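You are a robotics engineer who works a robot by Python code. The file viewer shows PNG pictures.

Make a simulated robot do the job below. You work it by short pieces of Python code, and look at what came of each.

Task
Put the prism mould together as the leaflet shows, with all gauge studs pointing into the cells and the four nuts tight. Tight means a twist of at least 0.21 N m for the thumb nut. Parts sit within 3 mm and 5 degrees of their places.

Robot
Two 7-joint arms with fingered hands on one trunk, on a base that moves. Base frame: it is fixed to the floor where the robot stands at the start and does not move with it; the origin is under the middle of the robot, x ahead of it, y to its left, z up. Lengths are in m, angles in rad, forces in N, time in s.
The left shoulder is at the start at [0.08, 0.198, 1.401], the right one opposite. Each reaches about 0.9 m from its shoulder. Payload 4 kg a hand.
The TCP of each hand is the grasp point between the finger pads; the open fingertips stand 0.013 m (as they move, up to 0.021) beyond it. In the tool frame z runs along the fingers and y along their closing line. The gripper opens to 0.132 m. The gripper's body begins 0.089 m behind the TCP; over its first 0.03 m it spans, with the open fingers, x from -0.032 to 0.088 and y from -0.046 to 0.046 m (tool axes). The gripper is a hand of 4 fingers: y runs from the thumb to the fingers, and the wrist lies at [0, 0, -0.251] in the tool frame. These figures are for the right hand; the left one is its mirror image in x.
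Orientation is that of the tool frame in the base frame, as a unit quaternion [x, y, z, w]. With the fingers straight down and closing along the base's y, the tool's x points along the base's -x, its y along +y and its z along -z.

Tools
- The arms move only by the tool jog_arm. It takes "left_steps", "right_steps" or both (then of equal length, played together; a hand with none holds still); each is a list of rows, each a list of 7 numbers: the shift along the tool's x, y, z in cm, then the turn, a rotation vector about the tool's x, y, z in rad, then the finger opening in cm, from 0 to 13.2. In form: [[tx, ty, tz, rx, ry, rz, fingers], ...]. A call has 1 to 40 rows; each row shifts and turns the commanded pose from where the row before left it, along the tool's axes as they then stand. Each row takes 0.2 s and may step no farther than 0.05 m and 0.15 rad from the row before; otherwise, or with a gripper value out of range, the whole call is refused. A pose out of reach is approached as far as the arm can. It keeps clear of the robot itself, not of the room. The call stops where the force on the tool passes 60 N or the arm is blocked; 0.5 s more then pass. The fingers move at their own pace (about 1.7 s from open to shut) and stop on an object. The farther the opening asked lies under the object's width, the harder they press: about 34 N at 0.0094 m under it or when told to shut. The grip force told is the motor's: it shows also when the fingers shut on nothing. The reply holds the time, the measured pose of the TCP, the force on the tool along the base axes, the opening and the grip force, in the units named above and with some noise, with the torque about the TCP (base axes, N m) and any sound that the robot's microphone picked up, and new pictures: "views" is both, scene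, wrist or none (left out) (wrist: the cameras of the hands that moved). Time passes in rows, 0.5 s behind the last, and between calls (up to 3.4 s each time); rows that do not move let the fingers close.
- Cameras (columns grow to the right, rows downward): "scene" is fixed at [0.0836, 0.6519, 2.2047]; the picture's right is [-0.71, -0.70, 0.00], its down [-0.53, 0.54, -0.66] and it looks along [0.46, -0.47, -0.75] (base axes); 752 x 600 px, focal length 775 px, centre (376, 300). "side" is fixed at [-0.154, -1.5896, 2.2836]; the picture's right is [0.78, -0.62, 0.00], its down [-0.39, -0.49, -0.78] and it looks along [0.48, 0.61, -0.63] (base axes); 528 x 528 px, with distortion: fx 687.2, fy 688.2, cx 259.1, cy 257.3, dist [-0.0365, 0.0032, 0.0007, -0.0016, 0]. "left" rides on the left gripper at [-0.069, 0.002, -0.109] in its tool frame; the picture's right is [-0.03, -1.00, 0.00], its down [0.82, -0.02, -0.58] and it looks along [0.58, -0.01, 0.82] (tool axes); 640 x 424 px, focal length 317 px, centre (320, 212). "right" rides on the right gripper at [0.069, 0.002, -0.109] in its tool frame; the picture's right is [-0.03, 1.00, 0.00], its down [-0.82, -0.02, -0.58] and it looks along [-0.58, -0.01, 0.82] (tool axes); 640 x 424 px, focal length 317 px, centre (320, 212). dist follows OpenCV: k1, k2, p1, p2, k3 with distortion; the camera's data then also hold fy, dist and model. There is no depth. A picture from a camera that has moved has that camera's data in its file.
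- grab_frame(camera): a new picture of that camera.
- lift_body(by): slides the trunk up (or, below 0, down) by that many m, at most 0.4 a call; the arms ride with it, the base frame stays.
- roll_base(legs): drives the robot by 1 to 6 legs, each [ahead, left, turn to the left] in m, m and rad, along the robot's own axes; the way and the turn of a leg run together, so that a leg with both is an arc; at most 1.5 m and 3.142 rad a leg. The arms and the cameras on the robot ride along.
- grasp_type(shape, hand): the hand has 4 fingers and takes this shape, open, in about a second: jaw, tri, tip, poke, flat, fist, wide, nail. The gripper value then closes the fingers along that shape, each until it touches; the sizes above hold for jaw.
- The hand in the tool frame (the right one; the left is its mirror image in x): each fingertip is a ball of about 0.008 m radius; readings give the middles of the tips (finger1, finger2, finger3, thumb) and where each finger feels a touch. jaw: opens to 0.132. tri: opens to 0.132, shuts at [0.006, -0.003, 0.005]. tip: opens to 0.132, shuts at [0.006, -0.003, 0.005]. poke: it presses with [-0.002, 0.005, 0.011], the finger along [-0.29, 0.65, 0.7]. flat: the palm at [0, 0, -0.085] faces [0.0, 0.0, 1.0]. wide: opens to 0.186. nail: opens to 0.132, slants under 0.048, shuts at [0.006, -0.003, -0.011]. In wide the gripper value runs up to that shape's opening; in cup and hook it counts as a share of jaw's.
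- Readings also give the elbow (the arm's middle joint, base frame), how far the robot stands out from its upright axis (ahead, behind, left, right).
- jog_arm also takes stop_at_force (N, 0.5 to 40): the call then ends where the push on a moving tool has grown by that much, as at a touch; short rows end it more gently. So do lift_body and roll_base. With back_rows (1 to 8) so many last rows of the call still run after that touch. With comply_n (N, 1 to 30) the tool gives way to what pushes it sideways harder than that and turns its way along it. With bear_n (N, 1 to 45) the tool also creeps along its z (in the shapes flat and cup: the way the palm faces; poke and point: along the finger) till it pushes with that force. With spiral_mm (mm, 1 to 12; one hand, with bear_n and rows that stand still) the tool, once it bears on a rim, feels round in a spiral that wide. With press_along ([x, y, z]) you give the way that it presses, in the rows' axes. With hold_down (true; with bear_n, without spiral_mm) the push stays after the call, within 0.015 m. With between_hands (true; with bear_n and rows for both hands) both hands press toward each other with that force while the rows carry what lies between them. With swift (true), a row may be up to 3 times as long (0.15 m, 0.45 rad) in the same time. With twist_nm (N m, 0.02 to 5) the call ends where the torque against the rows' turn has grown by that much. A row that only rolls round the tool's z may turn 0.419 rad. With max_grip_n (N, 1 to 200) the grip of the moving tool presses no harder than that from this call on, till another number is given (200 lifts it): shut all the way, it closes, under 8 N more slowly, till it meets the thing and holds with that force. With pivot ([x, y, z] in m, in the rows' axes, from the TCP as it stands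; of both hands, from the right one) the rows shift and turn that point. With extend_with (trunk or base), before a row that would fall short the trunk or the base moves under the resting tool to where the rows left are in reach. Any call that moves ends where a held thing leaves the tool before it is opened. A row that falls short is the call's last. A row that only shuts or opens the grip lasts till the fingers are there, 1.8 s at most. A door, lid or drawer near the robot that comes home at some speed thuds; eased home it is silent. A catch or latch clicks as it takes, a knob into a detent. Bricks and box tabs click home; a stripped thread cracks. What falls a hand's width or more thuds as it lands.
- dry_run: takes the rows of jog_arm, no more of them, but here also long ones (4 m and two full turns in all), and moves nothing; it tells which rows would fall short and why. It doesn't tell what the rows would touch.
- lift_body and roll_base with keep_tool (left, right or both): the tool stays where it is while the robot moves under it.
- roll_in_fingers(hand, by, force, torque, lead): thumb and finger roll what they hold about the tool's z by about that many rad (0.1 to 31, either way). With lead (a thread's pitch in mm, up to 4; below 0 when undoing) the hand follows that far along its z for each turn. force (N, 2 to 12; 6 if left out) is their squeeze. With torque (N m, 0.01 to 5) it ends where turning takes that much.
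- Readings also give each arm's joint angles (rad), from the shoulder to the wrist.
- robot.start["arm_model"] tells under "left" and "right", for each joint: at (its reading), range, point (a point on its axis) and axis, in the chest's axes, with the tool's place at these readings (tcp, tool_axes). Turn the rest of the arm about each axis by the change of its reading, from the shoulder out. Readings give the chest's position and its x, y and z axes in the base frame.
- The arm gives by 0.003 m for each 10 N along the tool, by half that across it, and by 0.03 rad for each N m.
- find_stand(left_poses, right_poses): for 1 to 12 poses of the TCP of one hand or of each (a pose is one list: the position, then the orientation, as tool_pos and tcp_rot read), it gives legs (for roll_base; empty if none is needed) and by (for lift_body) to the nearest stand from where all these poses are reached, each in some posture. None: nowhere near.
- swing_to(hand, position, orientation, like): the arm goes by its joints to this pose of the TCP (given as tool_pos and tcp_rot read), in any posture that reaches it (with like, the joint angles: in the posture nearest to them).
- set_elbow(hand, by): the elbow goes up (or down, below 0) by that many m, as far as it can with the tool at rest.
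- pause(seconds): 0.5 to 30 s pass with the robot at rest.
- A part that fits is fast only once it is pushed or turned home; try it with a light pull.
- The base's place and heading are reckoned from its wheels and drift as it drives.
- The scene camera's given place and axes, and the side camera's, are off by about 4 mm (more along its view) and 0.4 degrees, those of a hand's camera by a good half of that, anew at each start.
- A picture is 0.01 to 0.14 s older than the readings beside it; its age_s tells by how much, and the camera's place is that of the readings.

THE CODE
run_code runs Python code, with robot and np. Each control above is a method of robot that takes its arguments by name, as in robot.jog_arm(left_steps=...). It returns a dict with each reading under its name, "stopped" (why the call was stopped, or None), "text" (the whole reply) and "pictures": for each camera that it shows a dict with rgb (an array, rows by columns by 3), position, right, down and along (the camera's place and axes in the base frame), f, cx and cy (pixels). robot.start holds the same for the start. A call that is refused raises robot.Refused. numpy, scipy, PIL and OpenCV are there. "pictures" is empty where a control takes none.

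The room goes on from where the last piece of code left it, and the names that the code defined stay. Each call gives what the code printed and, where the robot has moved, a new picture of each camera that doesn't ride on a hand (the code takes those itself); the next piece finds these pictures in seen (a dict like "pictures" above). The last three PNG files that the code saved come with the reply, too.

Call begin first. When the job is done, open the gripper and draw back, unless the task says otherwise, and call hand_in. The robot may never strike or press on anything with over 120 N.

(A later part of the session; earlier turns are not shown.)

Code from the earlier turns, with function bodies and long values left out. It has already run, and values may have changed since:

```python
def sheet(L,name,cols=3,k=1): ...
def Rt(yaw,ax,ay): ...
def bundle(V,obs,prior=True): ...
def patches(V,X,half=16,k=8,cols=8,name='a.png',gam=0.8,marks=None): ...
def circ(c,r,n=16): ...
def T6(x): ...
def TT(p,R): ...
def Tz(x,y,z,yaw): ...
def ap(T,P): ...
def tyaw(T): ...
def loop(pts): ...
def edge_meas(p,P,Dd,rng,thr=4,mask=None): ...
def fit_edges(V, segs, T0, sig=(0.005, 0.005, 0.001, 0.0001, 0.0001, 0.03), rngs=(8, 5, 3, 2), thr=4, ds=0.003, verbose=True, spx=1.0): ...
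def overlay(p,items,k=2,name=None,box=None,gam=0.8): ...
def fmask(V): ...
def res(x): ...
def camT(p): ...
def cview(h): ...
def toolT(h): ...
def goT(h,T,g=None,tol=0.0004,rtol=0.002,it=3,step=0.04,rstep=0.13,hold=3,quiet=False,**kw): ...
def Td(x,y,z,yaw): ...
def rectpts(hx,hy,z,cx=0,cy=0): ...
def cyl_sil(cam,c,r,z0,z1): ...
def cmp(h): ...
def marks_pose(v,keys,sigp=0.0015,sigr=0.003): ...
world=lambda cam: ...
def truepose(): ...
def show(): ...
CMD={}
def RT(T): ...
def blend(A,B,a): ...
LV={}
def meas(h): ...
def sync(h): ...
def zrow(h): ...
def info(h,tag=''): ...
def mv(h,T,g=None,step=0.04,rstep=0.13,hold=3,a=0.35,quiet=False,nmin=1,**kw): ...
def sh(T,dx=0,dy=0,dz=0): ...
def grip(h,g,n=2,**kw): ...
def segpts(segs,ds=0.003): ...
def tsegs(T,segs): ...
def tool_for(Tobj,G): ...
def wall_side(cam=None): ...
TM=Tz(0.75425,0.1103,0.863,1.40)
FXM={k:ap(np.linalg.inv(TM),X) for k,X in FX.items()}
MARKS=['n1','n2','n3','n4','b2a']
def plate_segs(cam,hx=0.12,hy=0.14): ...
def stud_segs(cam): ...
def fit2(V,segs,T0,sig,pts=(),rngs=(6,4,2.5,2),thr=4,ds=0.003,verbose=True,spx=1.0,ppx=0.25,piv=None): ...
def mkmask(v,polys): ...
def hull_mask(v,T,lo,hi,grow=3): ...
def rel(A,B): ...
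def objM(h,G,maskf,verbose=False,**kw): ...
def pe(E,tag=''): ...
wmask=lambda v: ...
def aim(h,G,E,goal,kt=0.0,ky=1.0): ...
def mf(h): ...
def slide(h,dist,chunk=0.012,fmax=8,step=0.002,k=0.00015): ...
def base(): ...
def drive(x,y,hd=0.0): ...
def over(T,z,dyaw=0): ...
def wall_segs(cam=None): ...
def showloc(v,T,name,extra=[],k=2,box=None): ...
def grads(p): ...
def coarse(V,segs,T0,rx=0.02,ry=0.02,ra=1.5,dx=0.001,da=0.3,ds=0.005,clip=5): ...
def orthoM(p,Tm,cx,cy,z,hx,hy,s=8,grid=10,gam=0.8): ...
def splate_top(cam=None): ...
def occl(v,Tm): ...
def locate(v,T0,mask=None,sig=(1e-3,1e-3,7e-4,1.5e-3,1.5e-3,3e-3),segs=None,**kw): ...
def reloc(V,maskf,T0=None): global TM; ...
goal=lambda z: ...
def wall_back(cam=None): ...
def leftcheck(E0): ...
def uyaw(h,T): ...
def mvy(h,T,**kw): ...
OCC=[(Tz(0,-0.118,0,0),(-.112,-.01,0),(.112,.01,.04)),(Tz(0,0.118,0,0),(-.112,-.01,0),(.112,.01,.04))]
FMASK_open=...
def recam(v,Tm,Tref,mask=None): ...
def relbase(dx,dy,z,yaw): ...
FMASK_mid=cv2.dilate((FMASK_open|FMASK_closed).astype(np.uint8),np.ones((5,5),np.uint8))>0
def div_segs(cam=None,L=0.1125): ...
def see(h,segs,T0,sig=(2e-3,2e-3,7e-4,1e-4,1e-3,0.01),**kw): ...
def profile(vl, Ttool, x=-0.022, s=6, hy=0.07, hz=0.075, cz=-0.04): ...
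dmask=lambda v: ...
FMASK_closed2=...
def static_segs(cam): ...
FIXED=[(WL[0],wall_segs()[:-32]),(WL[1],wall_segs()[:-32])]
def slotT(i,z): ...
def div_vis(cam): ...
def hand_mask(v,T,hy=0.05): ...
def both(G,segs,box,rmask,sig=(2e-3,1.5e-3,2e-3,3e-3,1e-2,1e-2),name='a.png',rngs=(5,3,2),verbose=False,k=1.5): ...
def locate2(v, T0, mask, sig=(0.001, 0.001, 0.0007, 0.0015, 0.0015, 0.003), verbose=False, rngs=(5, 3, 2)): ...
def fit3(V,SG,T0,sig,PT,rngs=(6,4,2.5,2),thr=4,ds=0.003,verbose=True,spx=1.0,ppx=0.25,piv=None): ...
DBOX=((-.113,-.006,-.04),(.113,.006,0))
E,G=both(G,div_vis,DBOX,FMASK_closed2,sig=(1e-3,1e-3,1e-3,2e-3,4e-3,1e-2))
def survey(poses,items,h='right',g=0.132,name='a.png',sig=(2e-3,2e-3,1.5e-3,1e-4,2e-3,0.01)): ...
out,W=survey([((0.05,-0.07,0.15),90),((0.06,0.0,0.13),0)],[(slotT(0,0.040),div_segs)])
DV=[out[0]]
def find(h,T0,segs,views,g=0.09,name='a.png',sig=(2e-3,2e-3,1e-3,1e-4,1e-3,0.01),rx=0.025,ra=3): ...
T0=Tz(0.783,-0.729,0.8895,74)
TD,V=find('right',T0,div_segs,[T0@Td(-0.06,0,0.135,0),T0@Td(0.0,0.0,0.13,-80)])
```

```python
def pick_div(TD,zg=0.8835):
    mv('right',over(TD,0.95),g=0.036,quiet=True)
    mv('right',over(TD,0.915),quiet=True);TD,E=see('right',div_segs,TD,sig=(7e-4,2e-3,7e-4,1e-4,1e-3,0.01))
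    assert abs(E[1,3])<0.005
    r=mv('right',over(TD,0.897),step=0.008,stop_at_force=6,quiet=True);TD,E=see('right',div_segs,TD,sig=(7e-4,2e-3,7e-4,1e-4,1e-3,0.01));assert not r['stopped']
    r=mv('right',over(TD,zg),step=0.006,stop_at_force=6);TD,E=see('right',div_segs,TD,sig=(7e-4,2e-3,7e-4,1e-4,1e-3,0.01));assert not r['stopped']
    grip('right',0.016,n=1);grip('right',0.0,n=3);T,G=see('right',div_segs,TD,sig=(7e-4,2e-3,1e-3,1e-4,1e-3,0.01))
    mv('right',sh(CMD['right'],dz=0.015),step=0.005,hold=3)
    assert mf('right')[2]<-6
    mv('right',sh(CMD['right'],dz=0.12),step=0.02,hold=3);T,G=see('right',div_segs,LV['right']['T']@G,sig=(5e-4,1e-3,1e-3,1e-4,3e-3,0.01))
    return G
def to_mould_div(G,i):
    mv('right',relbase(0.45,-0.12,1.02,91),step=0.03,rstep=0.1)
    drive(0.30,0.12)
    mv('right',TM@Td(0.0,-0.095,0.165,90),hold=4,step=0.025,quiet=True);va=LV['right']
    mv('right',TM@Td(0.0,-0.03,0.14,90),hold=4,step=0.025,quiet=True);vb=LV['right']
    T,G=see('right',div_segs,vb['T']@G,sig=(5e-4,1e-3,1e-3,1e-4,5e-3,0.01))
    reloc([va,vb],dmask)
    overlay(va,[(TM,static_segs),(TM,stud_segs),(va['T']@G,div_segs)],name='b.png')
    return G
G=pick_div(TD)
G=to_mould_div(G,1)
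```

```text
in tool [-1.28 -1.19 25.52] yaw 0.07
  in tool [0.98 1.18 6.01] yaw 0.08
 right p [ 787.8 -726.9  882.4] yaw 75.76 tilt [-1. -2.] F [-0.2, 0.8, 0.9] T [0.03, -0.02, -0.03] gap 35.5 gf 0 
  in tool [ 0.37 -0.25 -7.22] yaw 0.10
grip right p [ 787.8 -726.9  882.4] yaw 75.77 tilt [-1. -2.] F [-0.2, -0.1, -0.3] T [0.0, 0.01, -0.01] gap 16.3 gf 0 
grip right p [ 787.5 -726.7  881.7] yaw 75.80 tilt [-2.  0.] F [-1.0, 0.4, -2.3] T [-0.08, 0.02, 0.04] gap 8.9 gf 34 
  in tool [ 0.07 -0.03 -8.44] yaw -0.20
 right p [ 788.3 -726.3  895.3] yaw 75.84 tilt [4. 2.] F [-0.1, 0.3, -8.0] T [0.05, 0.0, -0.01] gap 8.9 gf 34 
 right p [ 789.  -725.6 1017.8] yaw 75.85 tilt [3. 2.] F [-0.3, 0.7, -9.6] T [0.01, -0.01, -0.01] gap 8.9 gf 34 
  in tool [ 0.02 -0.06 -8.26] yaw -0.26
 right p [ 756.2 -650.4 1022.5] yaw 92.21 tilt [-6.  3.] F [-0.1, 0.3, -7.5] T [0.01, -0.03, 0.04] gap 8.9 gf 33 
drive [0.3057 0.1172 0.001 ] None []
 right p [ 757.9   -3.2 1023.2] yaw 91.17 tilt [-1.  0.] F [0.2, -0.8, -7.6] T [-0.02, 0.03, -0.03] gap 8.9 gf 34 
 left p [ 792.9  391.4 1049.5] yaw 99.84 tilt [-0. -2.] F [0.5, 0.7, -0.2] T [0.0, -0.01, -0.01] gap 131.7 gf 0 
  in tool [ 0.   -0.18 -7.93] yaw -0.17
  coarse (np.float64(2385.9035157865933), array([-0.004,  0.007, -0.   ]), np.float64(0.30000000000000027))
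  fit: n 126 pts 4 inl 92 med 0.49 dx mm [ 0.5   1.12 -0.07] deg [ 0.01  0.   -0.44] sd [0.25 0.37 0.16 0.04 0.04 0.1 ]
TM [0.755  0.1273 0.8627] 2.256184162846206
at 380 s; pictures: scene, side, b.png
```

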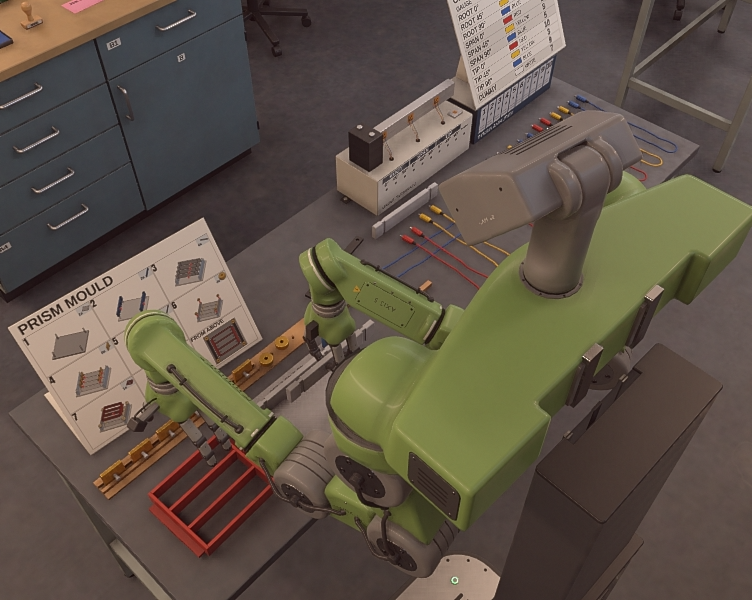

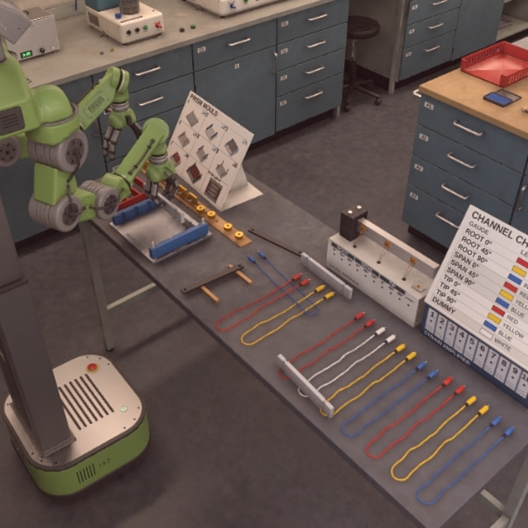

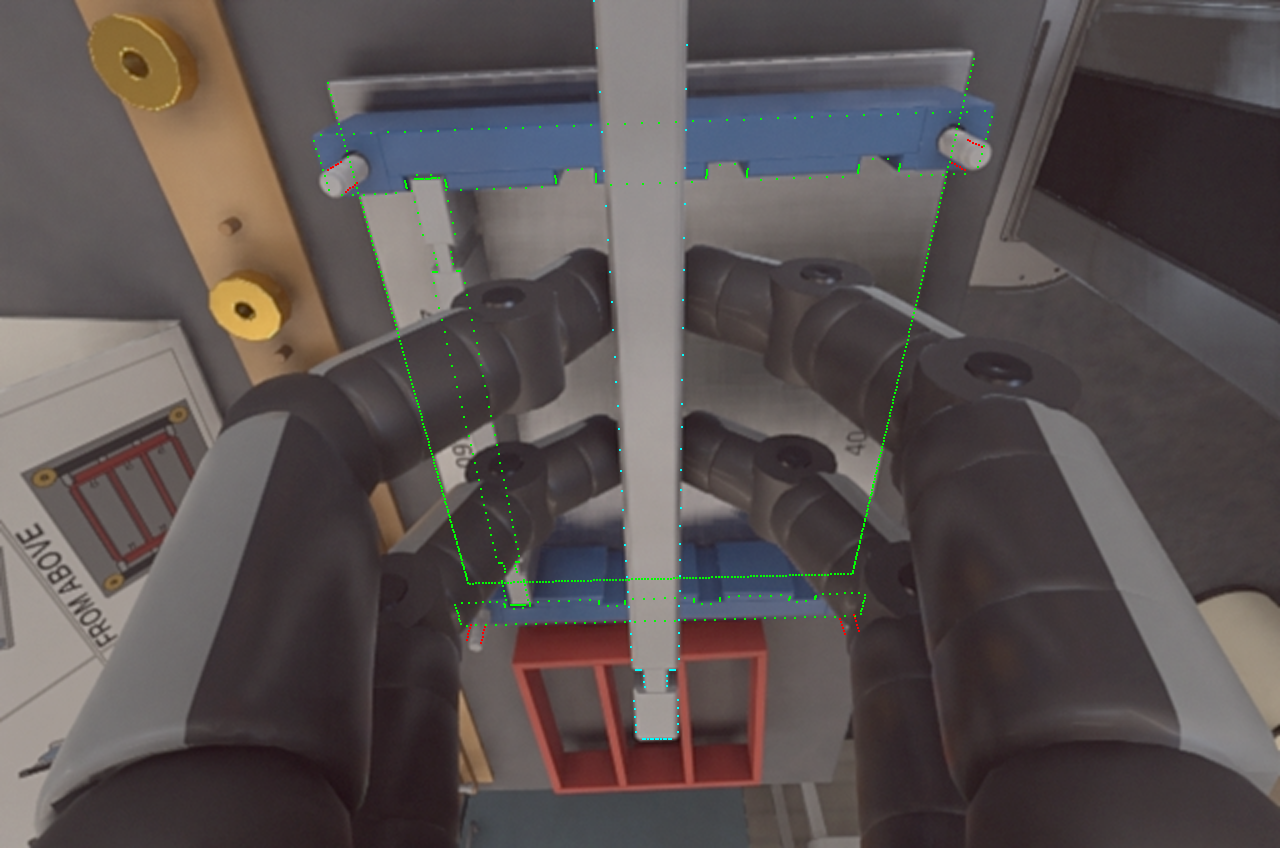

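```python
def reloc(V,maskf,T0=None):
    global TM
    T0=TM if T0 is None else T0
    W=[dict(v,mask=maskf(v)) for v in V]
    T=coarse(W,lambda c:static_segs(c)+sum([loop(circ(FXM[k],.0145,12)) for k in MARKS if k[0]=='n'],[]),T0)
    W1=[dict(w,mask=w['mask']|occl(w,T)) for w in W];fs=sum([tsegs(A,sg) for A,sg in FIXED],[])
    TM=fit3(W1+W,[plate_segs]*len(W)+[fs]*len(W),T,(3e-3,3e-3,5e-4,7e-4,7e-4,0.01),[[FXM[k] for k in MARKS]]*len(W)+[[]]*len(W),rngs=(4,3,2));print('TM',TM[:3,3],tyaw(TM));return TM
def slotT(i,z): 
    x=[0.078,0.026,-0.026,-0.078][i];return Tz(x+0.0003,-0.0003,z,90-0.14)
def place_div(i,G):
    mv('right',tool_for(TM@slotT(i,0.115),G),step=0.02,quiet=True)
    r=mv('right',tool_for(TM@slotT(i,0.091),G),step=0.005,stop_at_force=4);assert not r['stopped']
    mv('left',TM@Td(slotT(i,0)[0,3]*0.7+0.005,0.205,0.125,90),hold=5,quiet=True)
    E,G=both(G,div_vis,DBOX,FMASK_closed2,sig=(1.5e-3,1e-3,1.5e-3,3e-3,6e-3,1e-2),verbose=True);D=np.linalg.inv(slotT(i,0))@E;pe(D,'err')
    assert np.abs(D[:2,3]).max()<0.005
    r=mv('right',aim('right',G,E,slotT(i,0.084),kt=0.0,ky=0.8),step=0.0025,a=0,stop_at_force=5);assert not r['stopped']
    E,G=both(G,div_vis,DBOX,FMASK_closed2,sig=(7e-4,1e-3,7e-4,2e-3,3e-3,1e-2));D=np.linalg.inv(slotT(i,0))@E;pe(D,'err')
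    assert np.abs(D[:2,3]).max()<0.002
    r=mv('right',aim('right',G,E,slotT(i,0.070),kt=0.0,ky=0.5),step=0.002,a=0,stop_at_force=5);print(mf('right'));assert not r['stopped']
    return G
def finish_div(i,G):
    st=slide('right',0.036,fmax=7)
    E,G=both(G,div_segs,DBOX,FMASK_closed2,sig=(7e-4,1e-3,7e-4,2e-3,3e-3,1e-2));D=np.linalg.inv(slotT(i,0))@E;pe(D,'err')
    assert D[2,3]<0.043
    mv('right',sh(CMD['right'],0,0,-0.0025),a=0,hold=4);print(mf('right'))
    grip('right',0.022,n=2)
    mv('right',sh(CMD['right'],dz=0.09),step=0.015,quiet=True)
    mv('left',relbase(0.48,0.28,1.05,100),quiet=True)
    OCC.append((slotT(i,0.04),*DBOX));x=slotT(i,0)[0,3]
    out,W=survey([((x*0.7,-0.07,0.15),90),((x,0.0,0.13),0)],[(slotT(i,0.040),div_segs)],name='c.png')
    DV.append(out[0]);FIXED.append((out[0],div_segs()))
reloc([LV['right']],dmask)
G=place_div(1,G)
```

```text
coarse (np.float64(909.3420344418786), array([ 0.   , -0.002,  0.   ]), np.float64(0.6000000000000005))
  fit: n 171 pts 2 inl 145 med 0.23 dx mm [-0.24 -0.02  0.35] deg [ 0.01 -0.   -0.03] sd [0.08 0.18 0.13 0.04 0.04 0.06]
TM [0.7548 0.1252 0.8631] 2.8274835554877042
 right p [779.8 125.1 944.8] yaw 92.87 tilt [ 2. -1.] F [0.3, 0.1, -8.1] T [0.04, -0.01, -0.03] gap 8.9 gf 34 
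  fit: n 142 pts 1 inl 101 med 0.28 dx mm [ 0.01 -0.08 -0.44] deg [ 0.08 -0.08 -0.13] sd [0.3  0.32 0.13 0.07 0.06 0.07]
  fit: n 347 pts 2 inl 287 med 0.15 dx mm [ 0.98 -0.14 -1.02] deg [-0.07 -0.13 -0.2 ] sd [0.35 0.2  0.35 0.06 0.06 0.04]
  fit: n 154 pts 0 inl 134 med 0.16 dx mm [-0.09 -0.02 -0.24] deg [-0.04 -0.07  0.01] sd [0.18 0.05 0.41 0.16 0.23 0.05]
err [-1.12  1.7  89.82] [-0.18 -0.03  0.13]
 right p [781.6 126.  939.6] yaw 92.89 tilt [ 1. -3.] F [-0.5, 0.7, -8.6] T [0.01, 0.04, 0.0] gap 8.9 gf 33 
err [-0.18  0.18 84.55] [-0.13  0.05  0.17]
 right p [782.2 125.  925.2] yaw 92.68 tilt [ 2. -3.] F [-0.7, 0.8, -8.0] T [-0.03, 0.0, -0.12] gap 8.8 gf 34 
[-0.63  0.26 -7.79]
at 389 s; pictures: scene, side, a.png
```

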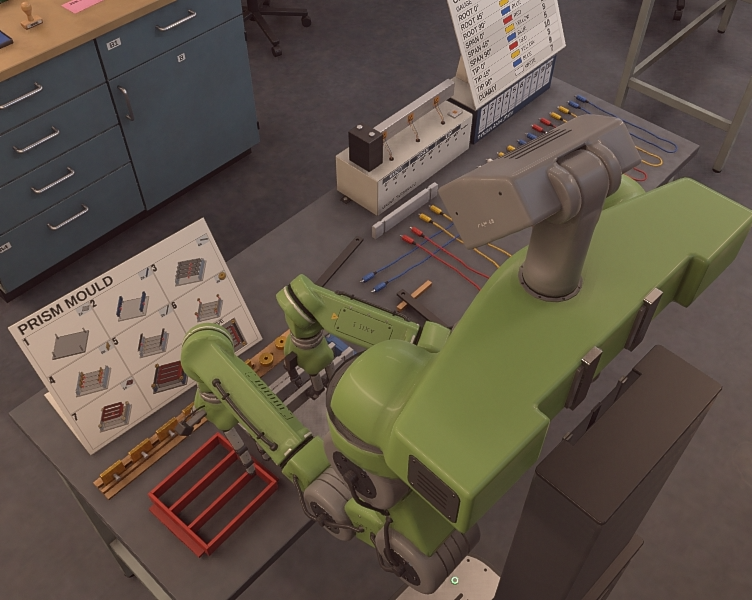

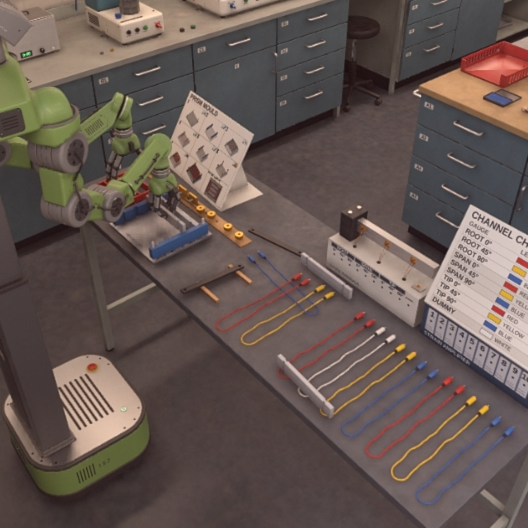

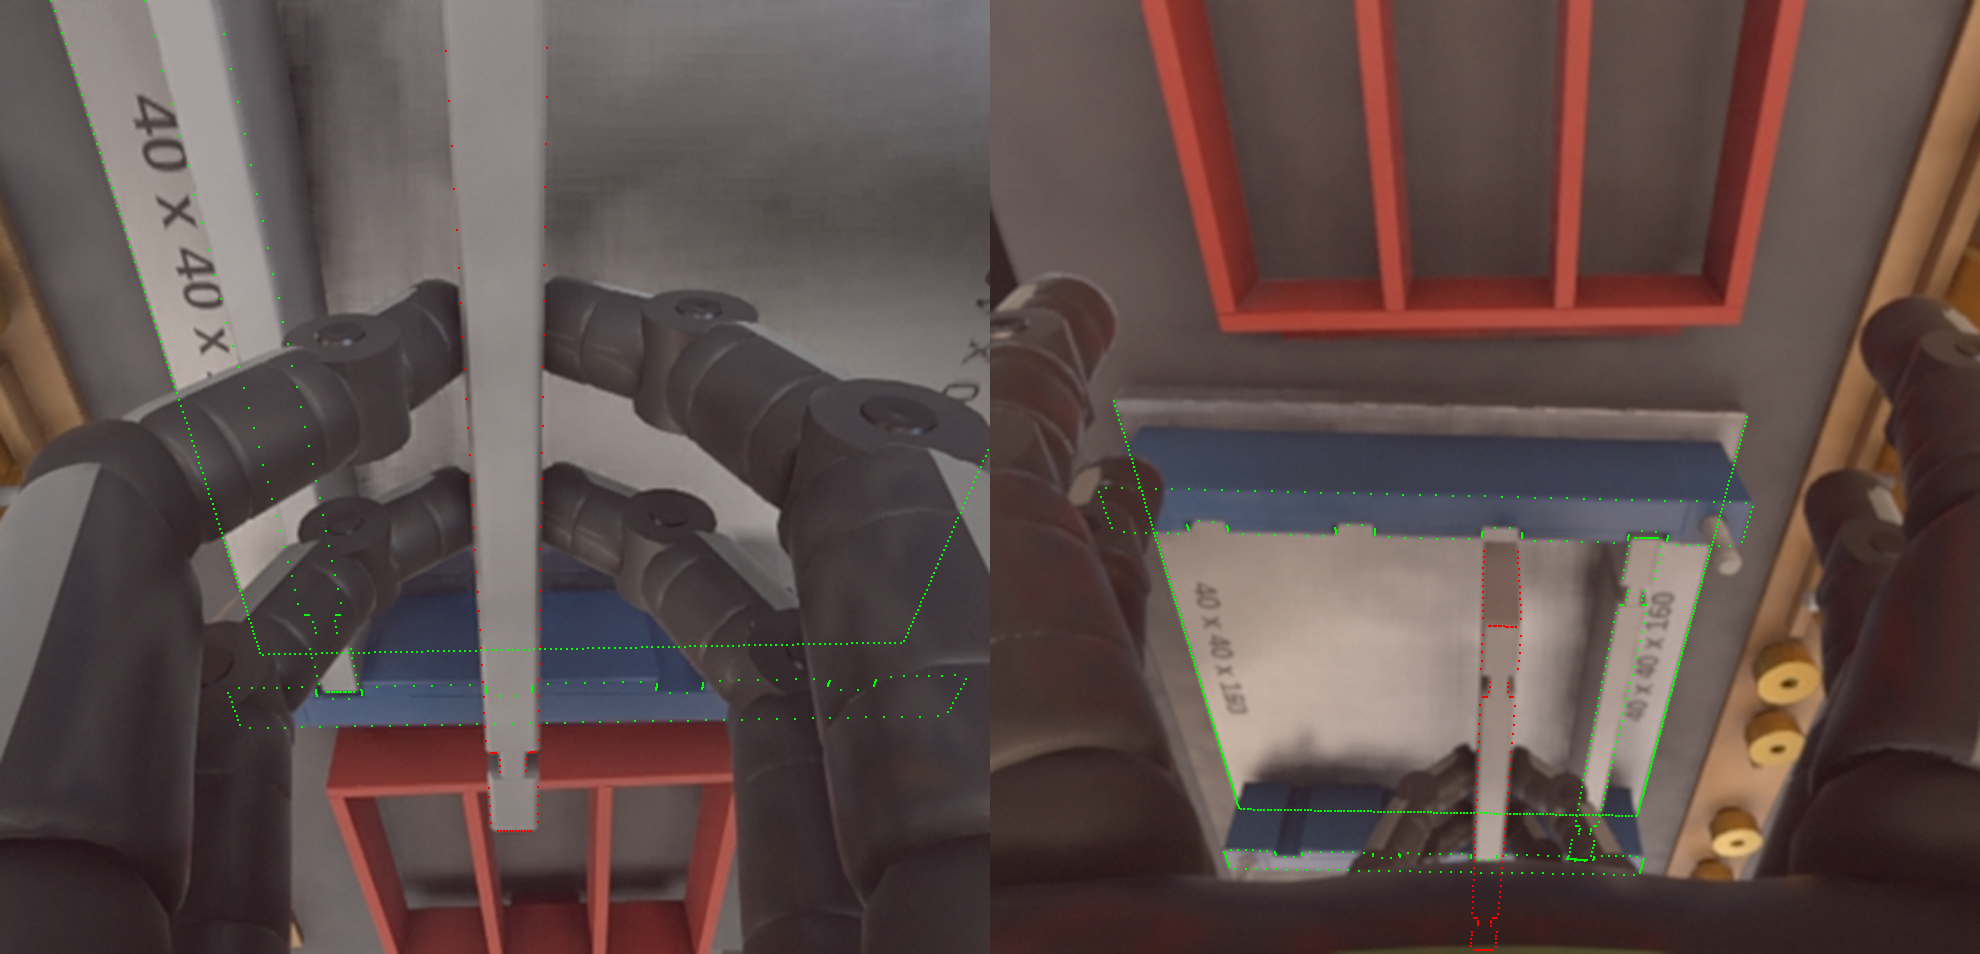

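```python
finish_div(1,G)
mv('right',relbase(0.46,-0.18,1.03,80),g=0.09,quiet=True)
drive(0.22,-0.53)
T0=Tz(0.697,-0.718,0.8895,87.5)
TD,V=find('right',T0,div_segs,[T0@Td(0.0,-0.02,0.13,-80),T0@Td(-0.06,0,0.135,0)])
```

```text
right p [782.6 126.1 914.3] yaw 92.67 tilt [ 0. -3.] F [-1.7, 0.3, -7.0] T [0.01, 0.04, -0.11] gap 8.8 gf 34 
 right p [782.4 126.2 901.5] yaw 92.78 tilt [ 1. -1.] F [-2.1, -0.2, -8.0] T [0.01, 0.04, -0.08] gap 8.7 gf 34 
  >> stopped in row 7 (right hand): the force on the tool changed by as much as was asked; the commanded pose now lies on the row's line, as far along as the tool got
 right p [782.2 127.  896.7] yaw 92.75 tilt [-1. -2.] F [-2.0, 0.4, -6.8] T [0.03, -0.02, -0.09] gap 8.8 gf 33 stopped in row 7 (right hand): the force on the tool changed by as much as was asked; the commanded pose now lies on the row's line, as far along as the tool got
err [ 0.23 -0.75 40.57] [-0.01 -0.02  0.01]
 right p [782.2 126.9 896.6] yaw 92.75 tilt [ 1. -1.] F [-3.4, -0.4, -0.8] T [0.02, 0.02, -0.07] gap 8.8 gf 34 
[-3.42 -0.46 -0.95]
grip right p [782.  126.6 896.8] yaw 92.93 tilt [-0. -1.] F [0.4, -0.5, 0.3] T [0.01, -0.01, 0.0] gap 21.7 gf 0 
  fit: n 259 pts 0 inl 189 med 0.38 dx mm [ 0.18 -0.39  0.56] deg [ 0.   -0.05  0.  ] sd [0.11 0.08 0.17 0.01 0.09 0.07]
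rel [ 0.18 -0.39  0.56] [ 0.   -0.05  0.  ]
drive [ 0.2254 -0.5366  0.008 ] None []
 right p [ 685.  -707.1 1030.5] yaw 80.69 tilt [-1. -0.] F [-0.2, 0.2, 0.2] T [-0.02, -0.02, -0.01] gap 87.2 gf 0 
 left p [ 696.7 -246.9 1048.3] yaw 100.49 tilt [ 2. -2.] F [-0.3, -0.5, -0.2] T [-0.05, 0.01, 0.0] gap 131.7 gf 0 
  coarse (np.float64(1254.340011049269), array([ 0.   , -0.004,  0.   ]), np.float64(1.0))
  fit: n 264 pts 0 inl 218 med 0.20 dx mm [ 0.73 -0.   -0.32] deg [ 0.   -0.01  0.17] sd [0.14 0.07 0.24 0.01 0.06 0.05]
[ 0.701  -0.7174  0.8892] 88.66831371537307
at 422 s; pictures: scene, side, c.png, a.png
```

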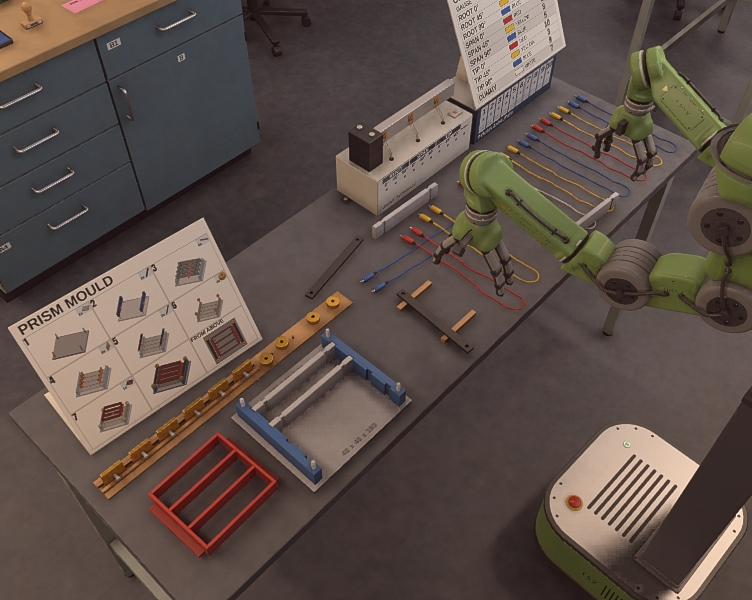

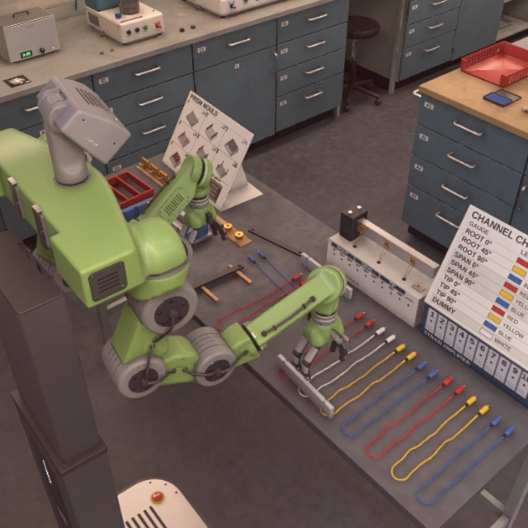

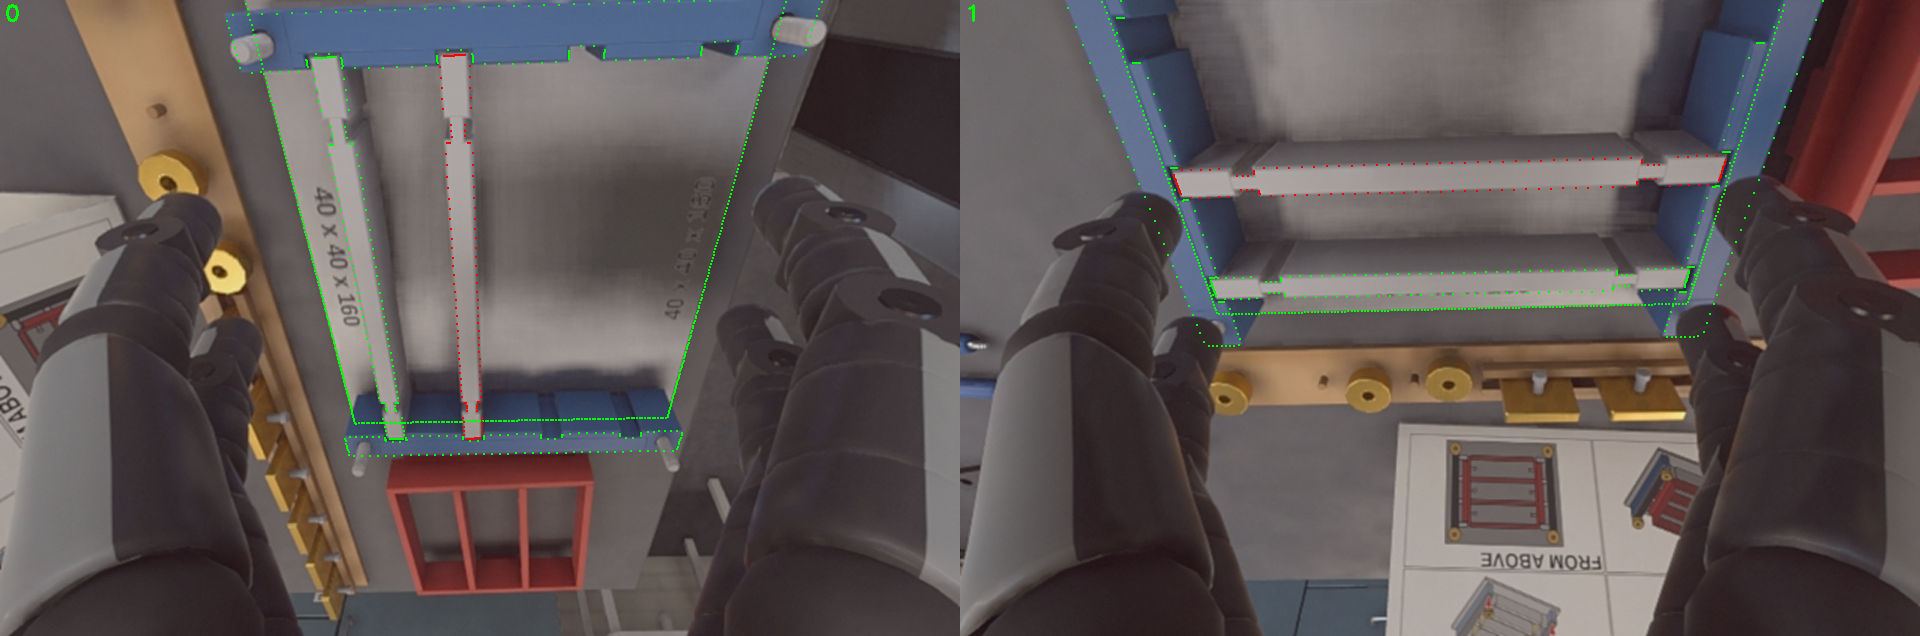

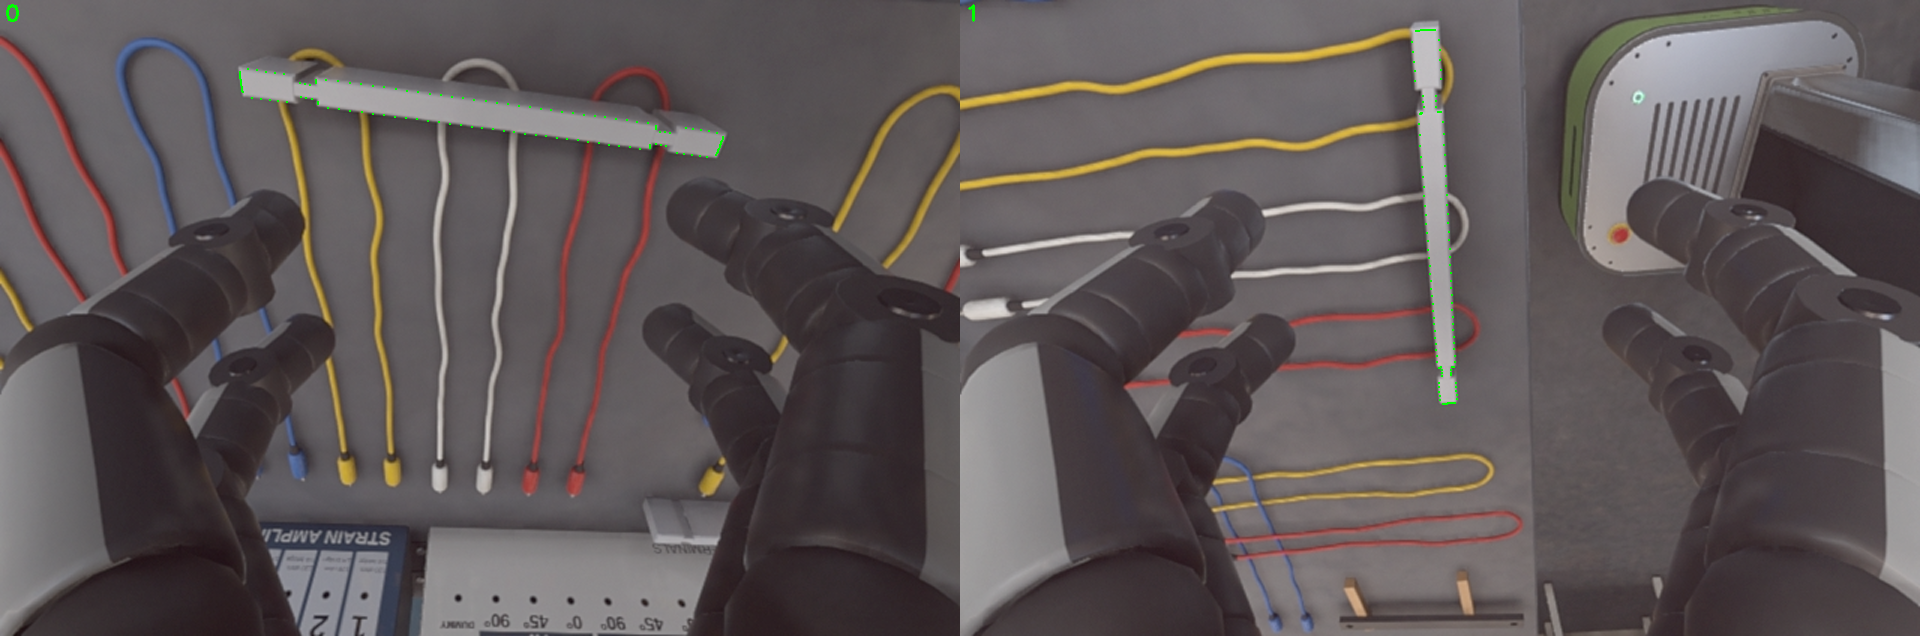

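```python
def to_mould_div(G,i,bx=0.26):
    mv('right',relbase(0.46,-0.12,1.02,91),step=0.03,rstep=0.1)
    drive(bx,0.12)
    mv('right',TM@Td(0.0,-0.095,0.165,90),hold=4,step=0.025,quiet=True);va=LV['right']
    mv('right',TM@Td(0.0,-0.03,0.14,90),hold=4,step=0.025,quiet=True);vb=LV['right']
    T,G=see('right',div_segs,vb['T']@G,sig=(5e-4,1e-3,1e-3,1e-4,5e-3,0.01))
    reloc([va,vb],dmask)
    overlay(va,[(TM,static_segs),(TM,stud_segs),(va['T']@G,div_segs)],name='b.png')
    return G
G=pick_div(TD)
G=to_mould_div(G,2)
```

```text
in tool [-1.23  1.21 27.21] yaw 0.00
  in tool [-0.01  0.01  7.16] yaw 0.00
 right p [ 700.2 -716.5  883. ] yaw 88.71 tilt [-0.  1.] F [-0.6, 0.0, 0.6] T [0.03, 0.01, 0.01] gap 36.4 gf 0 
  in tool [ 0.46 -0.56 -7.2 ] yaw 0.01
grip right p [ 700.1 -716.5  882.9] yaw 88.63 tilt [-1.  1.] F [-0.1, 0.4, 0.1] T [0.0, -0.03, -0.04] gap 17.2 gf 8 
grip right p [ 701.9 -716.9  882. ] yaw 88.78 tilt [1. 1.] F [1.1, -0.3, -0.2] T [0.0, 0.01, 0.01] gap 15.7 gf 34 
  in tool [ 0.07 -0.44 -7.47] yaw -0.04
 right p [ 700.9 -716.8  896.6] yaw 88.71 tilt [0. 2.] F [0.1, 0.3, -7.6] T [0.03, 0.01, -0.01] gap 15.7 gf 34 
 right p [ 701.8 -716.4 1017.5] yaw 88.69 tilt [0. 1.] F [0.5, -0.3, -7.7] T [-0.04, 0.01, 0.0] gap 15.7 gf 34 
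  in tool [-0.02 -0.38 -7.  ] yaw -0.11
 right p [ 686.4 -652.7 1020.9] yaw 91.09 tilt [-3. -1.] F [-0.5, -0.4, -8.4] T [-0.01, 0.04, 0.0] gap 15.7 gf 34 
drive [0.2515 0.1218 0.031 ] None []
 right p [ 714.4   11.8 1021.2] yaw 92.06 tilt [-4. -1.] F [0.7, 0.3, -7.7] T [0.03, 0.04, -0.02] gap 15.3 gf 34 
 left p [ 717.1  417.4 1048.1] yaw 101.47 tilt [ 2. -3.] F [-0.4, -0.1, -0.2] T [0.02, 0.02, -0.01] gap 131.7 gf 0 
  in tool [-0.14 -0.7  -6.9 ] yaw -0.08
  coarse (np.float64(3003.716644027421), array([-0.005,  0.003, -0.   ]), np.float64(0.6000000000000005))
  fit: n 586 pts 4 inl 437 med 0.31 dx mm [ 0.06 -0.05  0.16] deg [-0.   -0.   -0.06] sd [0.06 0.07 0.1  0.03 0.03 0.03]
TM [0.7497 0.1279 0.8632] 3.369110439940352
at 444 s; pictures: scene, side, b.png
```

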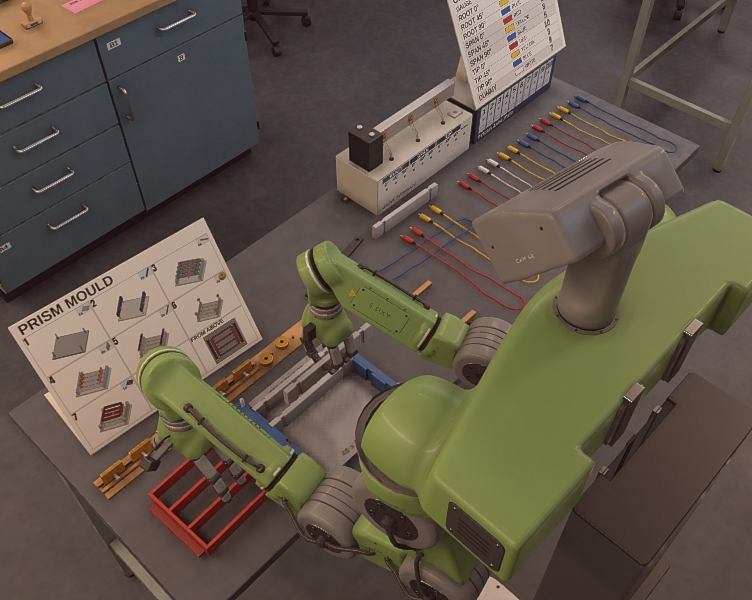

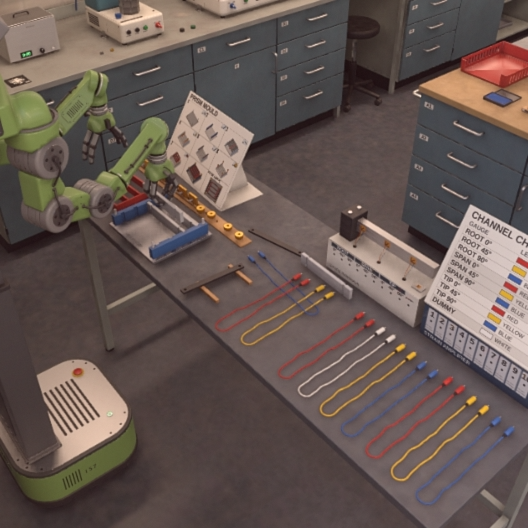

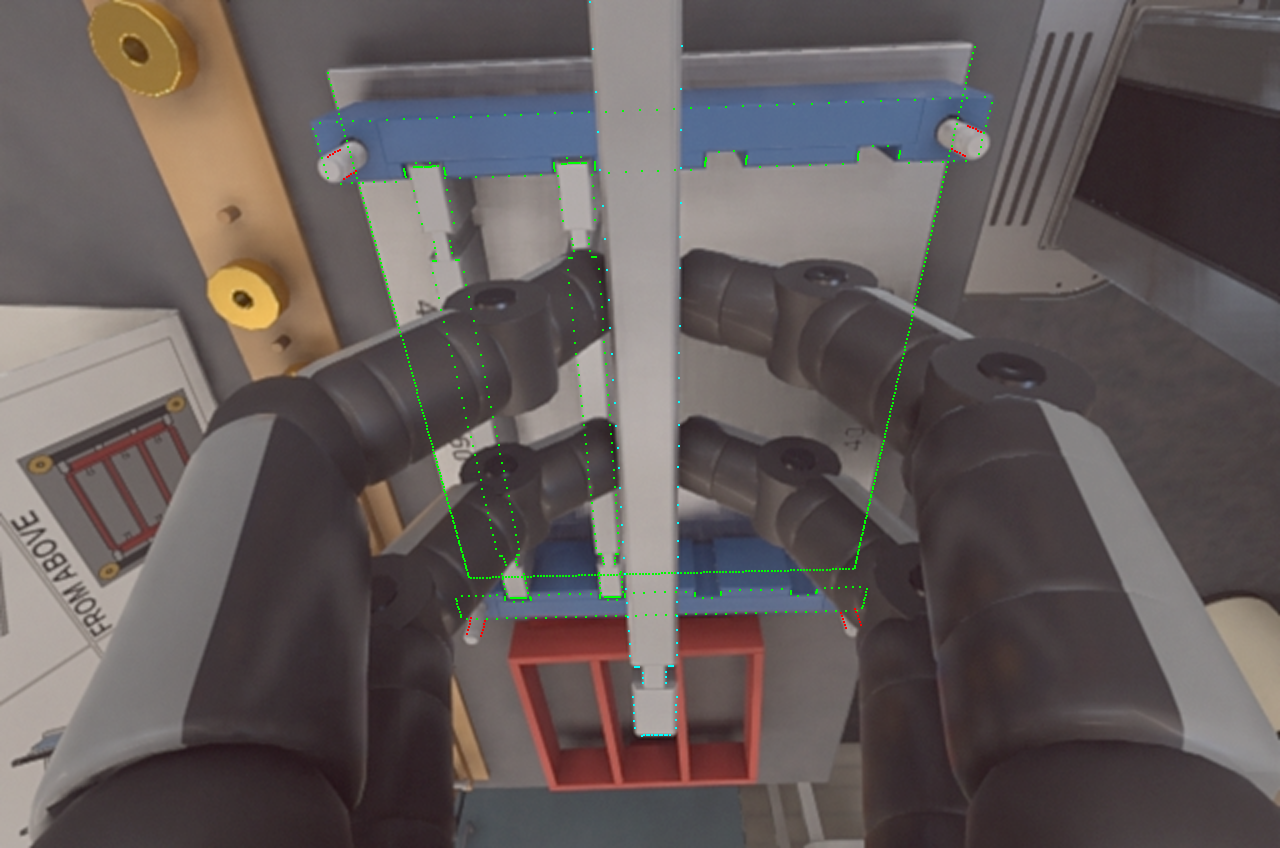

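```python
def slotT(i,z): 
    x=[0.078,0.026,-0.026,-0.078][i];return Tz(x+0.0001,-0.0003,z,90-0.14)
G=place_div(2,G)
finish_div(2,G)
```

```text
right p [724.8 124.3 948.3] yaw 93.19 tilt [-1.  0.] F [-0.6, 0.0, -8.0] T [0.0, 0.01, 0.01] gap 15.2 gf 34 
  fit: n 171 pts 0 inl 128 med 0.24 dx mm [ 1.46  0.24 -0.94] deg [ 0.01 -0.13  0.07] sd [0.23 0.47 0.14 0.07 0.05 0.07]
  fit: n 471 pts 0 inl 372 med 0.25 dx mm [ 2.3  -1.08 -0.85] deg [ 0.02  0.03 -0.11] sd [0.35 0.22 0.36 0.07 0.06 0.05]
  fit: n 156 pts 0 inl 102 med 0.37 dx mm [ 0.42 -0.12 -0.31] deg [ 0.06 -0.08  0.36] sd [0.18 0.06 0.41 0.17 0.23 0.06]
err [-1.85  0.14 92.36] [ 0.25 -0.04  0.22]
 right p [724.2 127.9 939. ] yaw 93.23 tilt [-1. -1.] F [0.6, 0.2, -8.2] T [0.0, -0.02, 0.0] gap 15.7 gf 34 
err [ 1.3  -0.1  83.12] [0.27 0.06 0.27]
 right p [724.1 126.6 926.7] yaw 93.15 tilt [1. 1.] F [2.6, 0.3, -7.9] T [-0.04, -0.06, -0.04] gap 16.3 gf 34 
[ 2.34  0.15 -7.23]
 right p [724.4 126.7 913.9] yaw 93.11 tilt [0. 1.] F [2.8, 1.1, -8.4] T [0.02, -0.07, -0.07] gap 16.3 gf 34 
 right p [725.  126.3 902.6] yaw 93.15 tilt [-3.  2.] F [-0.5, 0.5, -7.4] T [-0.01, -0.04, -0.06] gap 15.2 gf 34 
  >> stopped in row 7 (right hand): the force on the tool changed by as much as was asked; the commanded pose now lies on the row's line, as far along as the tool got
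 right p [724.4 125.8 896.8] yaw 93.10 tilt [-2. -2.] F [-1.8, 0.1, -6.3] T [-0.07, 0.03, 0.01] gap 15.1 gf 34 stopped in row 7 (right hand): the force on the tool changed by as much as was asked; the commanded pose now lies on the row's line, as far along as the tool got
err [ 0.23 -0.33 40.66] [ 0.27  0.02 -0.17]
 right p [724.5 125.8 896.6] yaw 93.13 tilt [-0. -1.] F [-2.1, -0.2, -0.4] T [-0.06, 0.01, -0.03] gap 15.5 gf 35 
[-2.41  0.01 -0.24]
grip right p [725.  125.2 896.1] yaw 93.18 tilt [ 0. -0.] F [-0.6, 0.0, 0.1] T [0.01, 0.0, 0.05] gap 22.5 gf 0 
  fit: n 257 pts 0 inl 185 med 0.30 dx mm [0.05 0.01 0.47] deg [ 0.   -0.04  0.05] sd [0.11 0.08 0.17 0.01 0.08 0.06]
rel [0.05 0.01 0.47] [ 0.   -0.04  0.05]
at 471 s; pictures: scene, side, a.png, c.png
```

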